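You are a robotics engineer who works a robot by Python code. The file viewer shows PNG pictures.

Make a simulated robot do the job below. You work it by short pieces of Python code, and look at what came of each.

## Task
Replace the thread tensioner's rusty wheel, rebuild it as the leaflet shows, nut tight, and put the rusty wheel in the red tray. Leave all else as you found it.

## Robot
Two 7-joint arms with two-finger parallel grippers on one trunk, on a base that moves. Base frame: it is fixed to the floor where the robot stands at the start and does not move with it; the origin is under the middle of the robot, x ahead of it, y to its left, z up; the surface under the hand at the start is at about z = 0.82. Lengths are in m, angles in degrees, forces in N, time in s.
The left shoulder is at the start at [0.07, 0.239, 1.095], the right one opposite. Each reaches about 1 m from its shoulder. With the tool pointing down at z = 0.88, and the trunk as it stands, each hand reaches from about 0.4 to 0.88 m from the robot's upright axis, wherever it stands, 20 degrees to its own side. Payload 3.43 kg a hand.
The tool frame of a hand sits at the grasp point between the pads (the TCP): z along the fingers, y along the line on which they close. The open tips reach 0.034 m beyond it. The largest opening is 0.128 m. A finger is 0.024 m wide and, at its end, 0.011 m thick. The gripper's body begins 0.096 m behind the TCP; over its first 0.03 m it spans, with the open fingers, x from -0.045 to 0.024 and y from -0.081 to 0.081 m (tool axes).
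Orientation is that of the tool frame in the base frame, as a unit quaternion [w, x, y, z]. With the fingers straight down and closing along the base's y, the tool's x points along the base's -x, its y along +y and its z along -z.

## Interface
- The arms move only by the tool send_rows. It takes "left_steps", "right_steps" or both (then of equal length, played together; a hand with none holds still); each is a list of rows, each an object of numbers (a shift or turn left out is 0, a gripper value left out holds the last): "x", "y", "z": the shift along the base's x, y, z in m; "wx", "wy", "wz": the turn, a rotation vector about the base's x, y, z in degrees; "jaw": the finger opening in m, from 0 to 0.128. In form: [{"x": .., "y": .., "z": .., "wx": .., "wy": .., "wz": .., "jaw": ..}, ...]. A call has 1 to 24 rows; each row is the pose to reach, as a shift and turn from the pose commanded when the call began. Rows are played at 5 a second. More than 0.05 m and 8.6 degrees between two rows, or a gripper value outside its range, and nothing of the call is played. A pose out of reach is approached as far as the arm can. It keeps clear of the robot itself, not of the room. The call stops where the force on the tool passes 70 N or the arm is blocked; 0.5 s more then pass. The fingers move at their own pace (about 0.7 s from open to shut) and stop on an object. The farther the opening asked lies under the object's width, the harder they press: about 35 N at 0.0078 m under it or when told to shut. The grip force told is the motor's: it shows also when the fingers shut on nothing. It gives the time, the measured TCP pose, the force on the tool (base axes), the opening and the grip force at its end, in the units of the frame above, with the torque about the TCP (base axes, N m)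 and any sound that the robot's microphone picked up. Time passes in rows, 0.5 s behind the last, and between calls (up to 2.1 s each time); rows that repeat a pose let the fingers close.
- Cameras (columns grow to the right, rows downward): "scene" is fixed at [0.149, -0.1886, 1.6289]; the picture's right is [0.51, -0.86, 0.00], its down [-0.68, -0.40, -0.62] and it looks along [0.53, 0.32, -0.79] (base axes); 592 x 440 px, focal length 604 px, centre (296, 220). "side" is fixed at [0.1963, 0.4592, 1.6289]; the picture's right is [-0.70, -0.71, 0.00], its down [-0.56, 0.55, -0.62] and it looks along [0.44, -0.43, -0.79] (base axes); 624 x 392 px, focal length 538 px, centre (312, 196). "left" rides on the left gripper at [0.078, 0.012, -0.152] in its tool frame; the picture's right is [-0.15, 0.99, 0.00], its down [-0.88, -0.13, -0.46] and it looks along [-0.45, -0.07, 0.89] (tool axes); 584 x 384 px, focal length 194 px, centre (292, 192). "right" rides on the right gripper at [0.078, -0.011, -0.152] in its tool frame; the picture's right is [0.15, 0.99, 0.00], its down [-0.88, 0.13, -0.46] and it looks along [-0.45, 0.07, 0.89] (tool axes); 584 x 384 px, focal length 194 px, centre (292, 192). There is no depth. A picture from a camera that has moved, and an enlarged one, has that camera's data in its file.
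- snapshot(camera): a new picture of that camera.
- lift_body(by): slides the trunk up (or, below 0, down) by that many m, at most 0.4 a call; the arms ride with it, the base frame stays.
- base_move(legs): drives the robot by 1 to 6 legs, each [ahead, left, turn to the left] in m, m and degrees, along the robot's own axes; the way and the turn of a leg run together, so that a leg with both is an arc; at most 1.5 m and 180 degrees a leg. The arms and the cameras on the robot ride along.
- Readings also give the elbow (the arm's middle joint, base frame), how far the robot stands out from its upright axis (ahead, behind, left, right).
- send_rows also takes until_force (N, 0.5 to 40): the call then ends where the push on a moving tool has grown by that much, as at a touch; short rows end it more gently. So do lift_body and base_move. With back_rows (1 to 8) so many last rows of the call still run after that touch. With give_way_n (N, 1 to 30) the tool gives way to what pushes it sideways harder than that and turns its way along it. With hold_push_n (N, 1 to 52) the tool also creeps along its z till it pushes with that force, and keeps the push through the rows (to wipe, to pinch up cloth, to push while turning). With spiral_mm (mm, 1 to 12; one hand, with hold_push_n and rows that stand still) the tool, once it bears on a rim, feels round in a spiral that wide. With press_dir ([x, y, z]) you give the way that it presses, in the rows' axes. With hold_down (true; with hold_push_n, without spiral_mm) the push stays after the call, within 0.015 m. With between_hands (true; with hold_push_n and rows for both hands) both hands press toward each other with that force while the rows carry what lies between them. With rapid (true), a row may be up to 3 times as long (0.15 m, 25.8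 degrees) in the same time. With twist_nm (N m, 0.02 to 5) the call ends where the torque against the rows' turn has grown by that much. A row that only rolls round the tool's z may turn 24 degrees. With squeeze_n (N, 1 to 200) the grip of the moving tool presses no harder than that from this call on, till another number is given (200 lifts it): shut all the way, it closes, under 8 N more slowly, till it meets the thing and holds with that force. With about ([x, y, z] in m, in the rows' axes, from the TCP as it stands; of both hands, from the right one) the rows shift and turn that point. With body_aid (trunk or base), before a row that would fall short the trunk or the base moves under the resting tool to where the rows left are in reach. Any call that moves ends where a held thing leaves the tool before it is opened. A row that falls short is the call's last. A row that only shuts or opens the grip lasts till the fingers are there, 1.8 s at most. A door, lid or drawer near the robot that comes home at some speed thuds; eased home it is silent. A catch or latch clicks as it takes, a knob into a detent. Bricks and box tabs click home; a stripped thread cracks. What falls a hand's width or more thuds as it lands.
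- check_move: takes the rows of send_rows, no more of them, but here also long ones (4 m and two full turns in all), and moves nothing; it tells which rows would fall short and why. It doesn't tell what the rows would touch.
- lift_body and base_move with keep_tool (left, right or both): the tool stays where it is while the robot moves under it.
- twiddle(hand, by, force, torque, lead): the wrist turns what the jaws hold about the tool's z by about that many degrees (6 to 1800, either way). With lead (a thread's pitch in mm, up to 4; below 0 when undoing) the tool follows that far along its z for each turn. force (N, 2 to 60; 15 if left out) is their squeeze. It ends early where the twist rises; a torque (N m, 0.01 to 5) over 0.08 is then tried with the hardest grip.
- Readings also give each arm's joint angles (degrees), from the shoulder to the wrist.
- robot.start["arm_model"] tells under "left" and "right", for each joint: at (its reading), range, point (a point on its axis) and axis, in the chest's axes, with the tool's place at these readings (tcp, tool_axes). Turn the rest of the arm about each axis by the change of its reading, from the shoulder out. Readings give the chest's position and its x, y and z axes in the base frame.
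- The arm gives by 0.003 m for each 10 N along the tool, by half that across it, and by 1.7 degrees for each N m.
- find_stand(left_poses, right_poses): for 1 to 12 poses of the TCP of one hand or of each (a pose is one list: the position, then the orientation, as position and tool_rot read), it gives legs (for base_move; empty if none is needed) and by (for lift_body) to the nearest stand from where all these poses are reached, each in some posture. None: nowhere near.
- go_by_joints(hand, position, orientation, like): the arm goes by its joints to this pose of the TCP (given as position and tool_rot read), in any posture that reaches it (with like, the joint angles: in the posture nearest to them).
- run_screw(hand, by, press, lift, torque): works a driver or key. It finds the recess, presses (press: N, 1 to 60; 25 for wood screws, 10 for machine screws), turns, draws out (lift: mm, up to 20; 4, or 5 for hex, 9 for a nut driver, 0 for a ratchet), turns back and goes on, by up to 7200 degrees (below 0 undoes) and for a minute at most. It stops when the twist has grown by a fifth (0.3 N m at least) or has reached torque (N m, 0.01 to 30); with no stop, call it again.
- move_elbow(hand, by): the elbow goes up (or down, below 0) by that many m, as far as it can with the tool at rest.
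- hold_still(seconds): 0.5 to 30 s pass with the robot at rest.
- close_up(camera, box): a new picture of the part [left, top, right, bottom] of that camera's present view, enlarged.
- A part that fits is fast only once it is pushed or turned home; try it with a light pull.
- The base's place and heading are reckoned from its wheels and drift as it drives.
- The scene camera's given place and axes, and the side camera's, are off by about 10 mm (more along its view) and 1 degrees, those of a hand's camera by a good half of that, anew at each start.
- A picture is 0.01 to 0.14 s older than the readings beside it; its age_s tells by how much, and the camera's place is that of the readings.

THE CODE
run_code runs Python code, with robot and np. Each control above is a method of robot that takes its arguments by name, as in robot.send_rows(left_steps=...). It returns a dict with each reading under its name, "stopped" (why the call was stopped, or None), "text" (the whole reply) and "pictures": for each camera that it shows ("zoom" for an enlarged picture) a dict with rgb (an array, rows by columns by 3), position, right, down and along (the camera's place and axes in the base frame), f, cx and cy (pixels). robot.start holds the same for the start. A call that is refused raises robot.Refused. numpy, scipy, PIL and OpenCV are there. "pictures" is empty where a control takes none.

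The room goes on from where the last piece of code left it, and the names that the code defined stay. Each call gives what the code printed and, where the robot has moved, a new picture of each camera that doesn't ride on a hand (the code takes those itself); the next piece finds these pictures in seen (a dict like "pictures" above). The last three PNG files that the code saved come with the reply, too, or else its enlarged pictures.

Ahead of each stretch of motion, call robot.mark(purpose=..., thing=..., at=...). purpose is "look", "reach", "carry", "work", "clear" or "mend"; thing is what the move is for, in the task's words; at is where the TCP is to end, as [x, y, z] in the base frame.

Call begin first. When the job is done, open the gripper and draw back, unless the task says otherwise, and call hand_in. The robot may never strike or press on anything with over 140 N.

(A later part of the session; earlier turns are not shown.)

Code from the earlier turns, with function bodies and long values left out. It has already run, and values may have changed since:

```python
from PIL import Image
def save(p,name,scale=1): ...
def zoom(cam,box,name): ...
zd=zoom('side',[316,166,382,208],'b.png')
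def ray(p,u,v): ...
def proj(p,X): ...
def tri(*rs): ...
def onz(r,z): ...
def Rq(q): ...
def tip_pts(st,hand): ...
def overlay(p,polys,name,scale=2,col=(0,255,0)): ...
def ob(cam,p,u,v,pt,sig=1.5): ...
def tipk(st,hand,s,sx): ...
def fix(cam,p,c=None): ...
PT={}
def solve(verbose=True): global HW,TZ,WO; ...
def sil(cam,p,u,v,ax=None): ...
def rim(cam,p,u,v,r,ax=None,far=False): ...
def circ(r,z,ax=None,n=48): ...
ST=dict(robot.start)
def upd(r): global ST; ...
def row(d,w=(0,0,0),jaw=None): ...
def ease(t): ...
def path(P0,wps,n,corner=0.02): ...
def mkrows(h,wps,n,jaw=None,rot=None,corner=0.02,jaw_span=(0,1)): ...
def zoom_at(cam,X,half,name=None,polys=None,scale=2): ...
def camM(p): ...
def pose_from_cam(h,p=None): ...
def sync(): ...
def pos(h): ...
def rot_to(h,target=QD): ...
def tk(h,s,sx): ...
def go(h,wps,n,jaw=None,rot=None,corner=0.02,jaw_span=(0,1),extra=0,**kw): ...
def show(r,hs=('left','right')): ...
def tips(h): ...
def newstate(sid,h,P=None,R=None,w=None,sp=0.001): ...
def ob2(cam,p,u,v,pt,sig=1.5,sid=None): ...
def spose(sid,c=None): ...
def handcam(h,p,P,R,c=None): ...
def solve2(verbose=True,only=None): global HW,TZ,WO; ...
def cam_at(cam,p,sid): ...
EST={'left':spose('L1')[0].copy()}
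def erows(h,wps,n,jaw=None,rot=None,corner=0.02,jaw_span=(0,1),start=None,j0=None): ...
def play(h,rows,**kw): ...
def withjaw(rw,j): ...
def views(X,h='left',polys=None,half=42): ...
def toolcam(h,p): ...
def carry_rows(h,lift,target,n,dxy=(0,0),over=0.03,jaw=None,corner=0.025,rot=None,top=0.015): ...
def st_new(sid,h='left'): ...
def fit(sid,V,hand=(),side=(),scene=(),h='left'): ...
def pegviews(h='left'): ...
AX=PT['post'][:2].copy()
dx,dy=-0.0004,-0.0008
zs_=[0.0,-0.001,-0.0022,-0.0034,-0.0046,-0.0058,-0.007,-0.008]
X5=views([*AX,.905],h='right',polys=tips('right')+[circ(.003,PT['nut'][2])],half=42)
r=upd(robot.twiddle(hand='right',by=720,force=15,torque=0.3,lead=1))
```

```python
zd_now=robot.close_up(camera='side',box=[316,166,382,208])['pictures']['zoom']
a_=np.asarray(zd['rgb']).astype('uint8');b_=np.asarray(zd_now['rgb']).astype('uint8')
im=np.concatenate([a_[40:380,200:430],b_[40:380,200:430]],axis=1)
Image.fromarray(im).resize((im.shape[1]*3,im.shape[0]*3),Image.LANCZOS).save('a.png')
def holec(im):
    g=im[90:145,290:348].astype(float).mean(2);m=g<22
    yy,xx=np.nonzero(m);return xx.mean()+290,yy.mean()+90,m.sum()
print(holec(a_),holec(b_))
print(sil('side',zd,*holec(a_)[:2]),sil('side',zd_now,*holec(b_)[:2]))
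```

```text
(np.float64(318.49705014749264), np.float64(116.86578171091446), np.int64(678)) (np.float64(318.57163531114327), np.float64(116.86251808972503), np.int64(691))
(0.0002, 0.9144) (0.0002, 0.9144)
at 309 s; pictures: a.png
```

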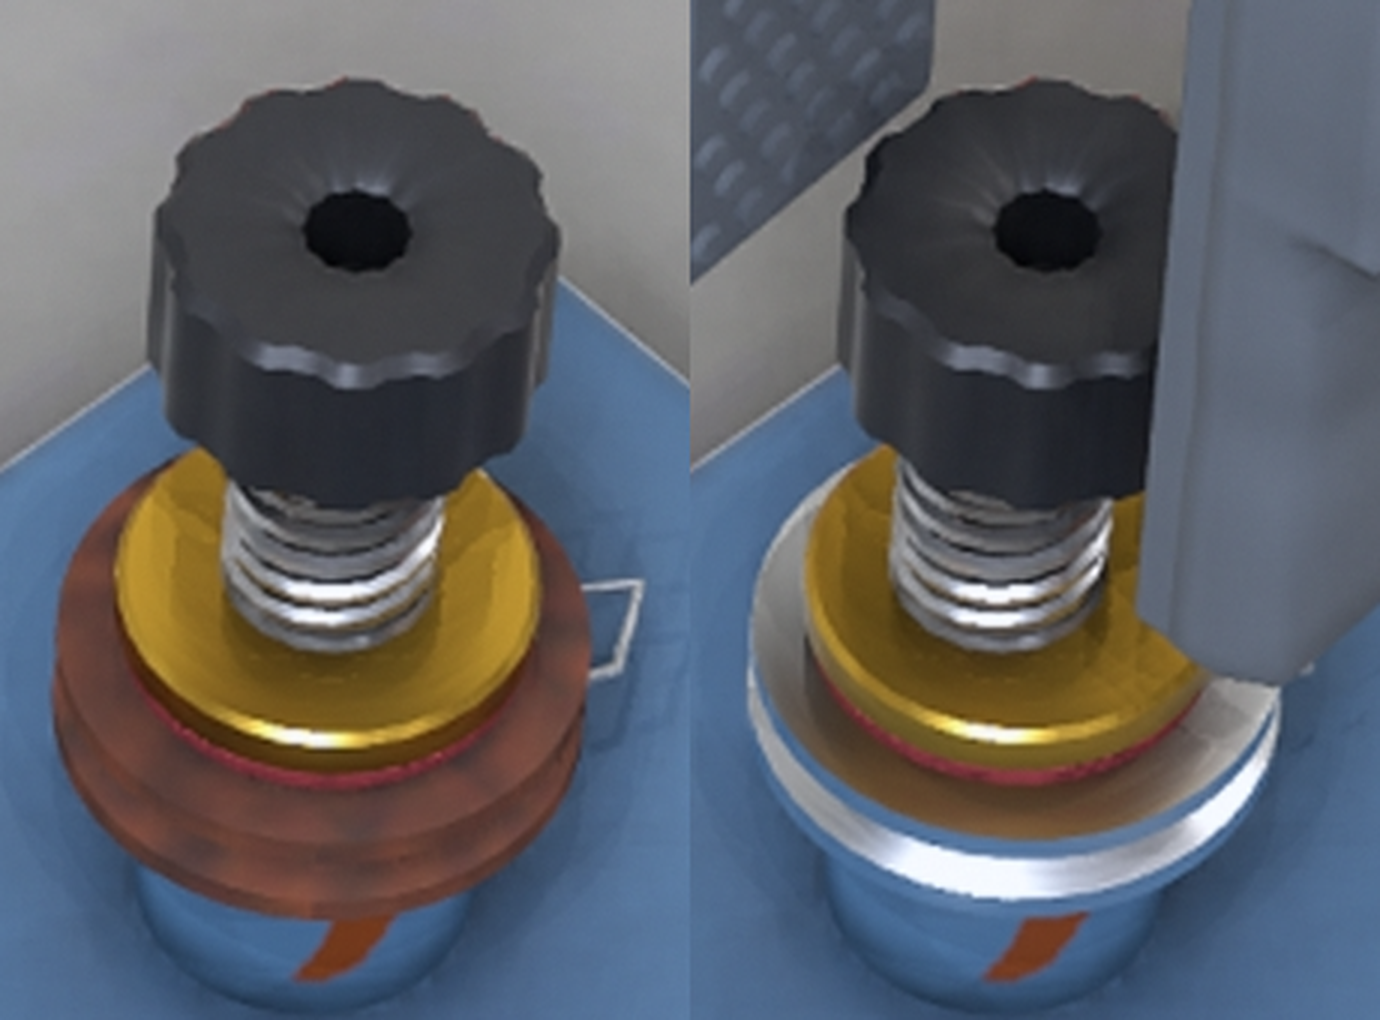

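```python
EST['right']=(pos('right')+np.array(ST['right_position']))/2;Pn=EST['right']
T=np.array([0.52,-0.17,1.02])
robot.mark(purpose='clear',thing='nut',at=list(T))
up=[row((0,0,z)) for z in (0.003,0.011,0.024)]
s0=Pn+[0,0,0.024]
rr=up+erows('right',[s0+[0,0,0.025],T],9,start=s0,corner=0.022)
rr[4]['jaw']=0.09
lr=[row((0,0,0)) for _ in rr];lr[4]['jaw']=0.09
print(robot.check_move(left_steps=lr,right_steps=rr)['text'])
r=upd(robot.send_rows(left_steps=lr,right_steps=rr));sync();show(r)
f1=zoom('scene',[285,255,395,350],'a.png');f2=zoom('side',[280,70,400,245],'b.png');f3=zoom_at('left',[*AX,.89],36,'c.png',[])
```

```text
every row is in reach
stopped: None t 312.6
left cam-pose [0.578  0.2887 0.9969] read [0.5806, 0.2884, 0.9976] rot err [ 0.21 -0.03 -0.  ] F [0.6, -0.2, -1.1] T [0.05, 0.0, 0.0] w 0.0904 gf 0.0 [99.0, 49.7, -82.2, 105.0, 99.4, -102.1, 56.7]
right cam-pose [ 0.5197 -0.17    1.0196] read [0.5197, -0.1718, 1.0212] rot err [-0.26 -0.55 88.3 ] F [0.1, -0.4, -0.9] T [0.0, -0.01, -0.01] w 0.0903 gf 0.0 [101.4, 39.4, -79.9, 114.5, -74.5, 101.5, -14.2]
  | left joints allow a turn about the tool's z of: [230.0, -110.0]
  | right joints allow a turn about the tool's z of: [190.0, -160.0]
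  | chest position: [0.005, 0.0013, 1.1051]
at 313 s; pictures: scene, side, a.png, b.png, c.png
```

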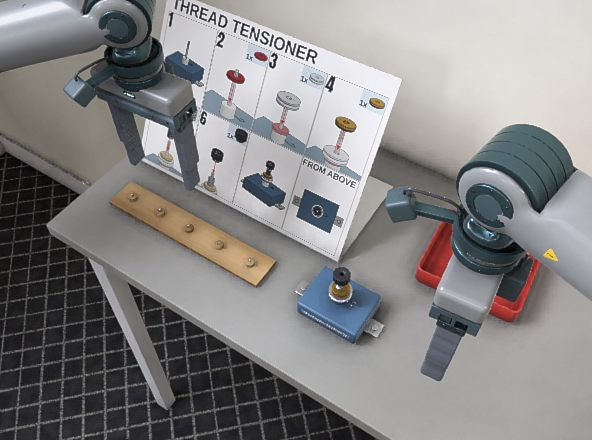

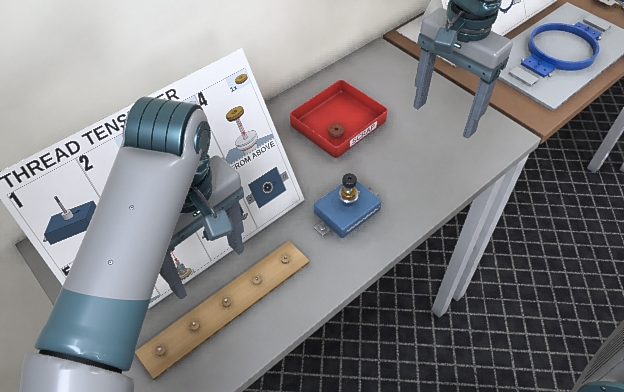

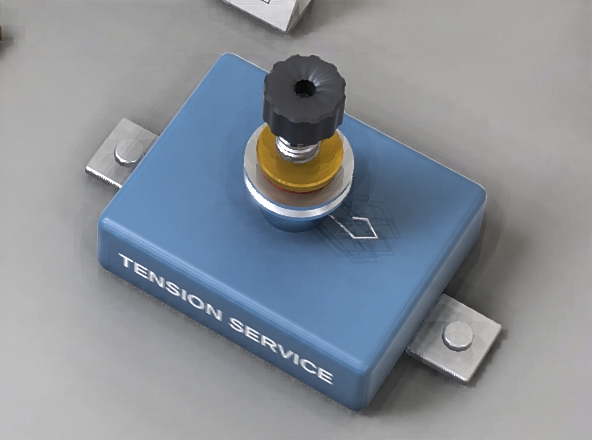

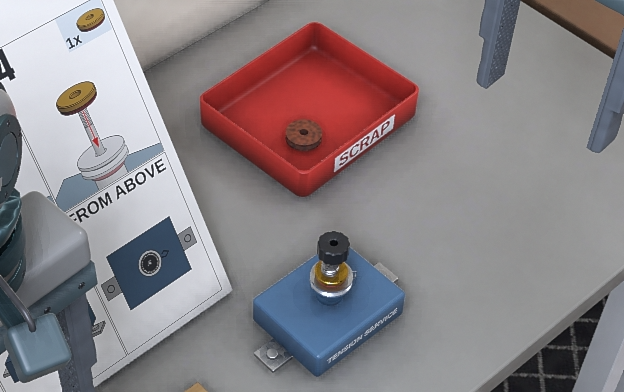

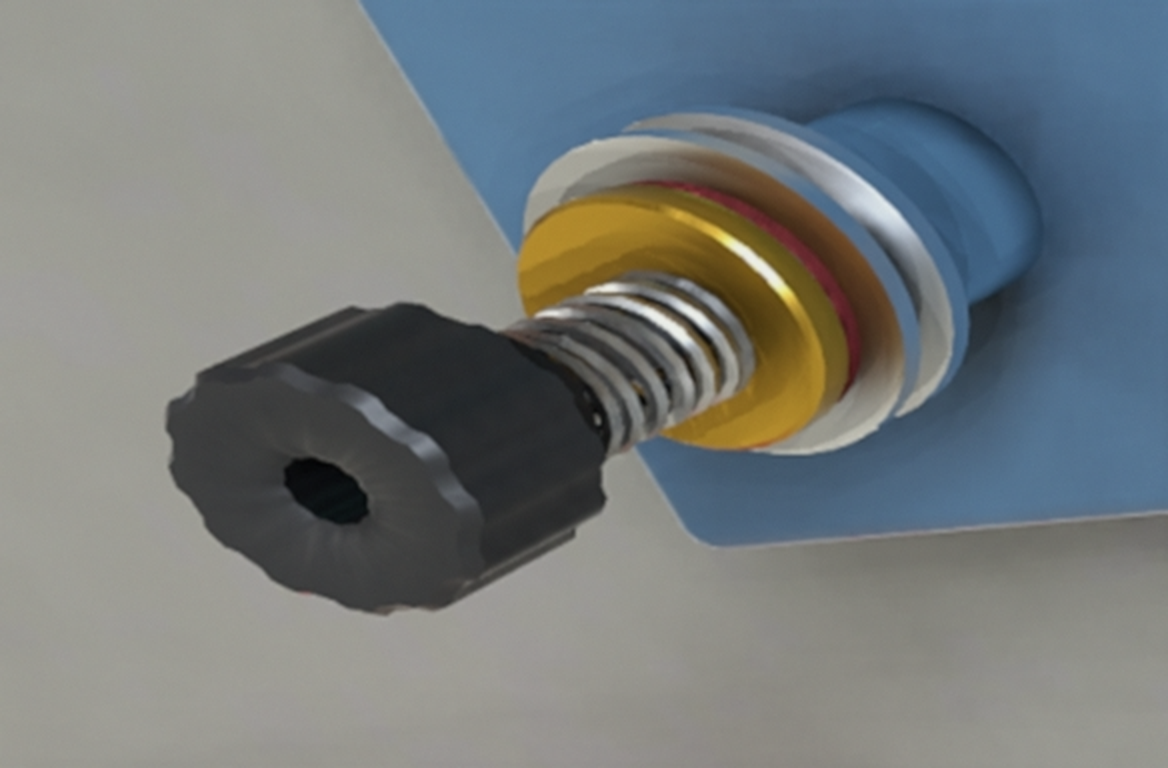

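Request:
hand_in()

```text
Handed in.
```

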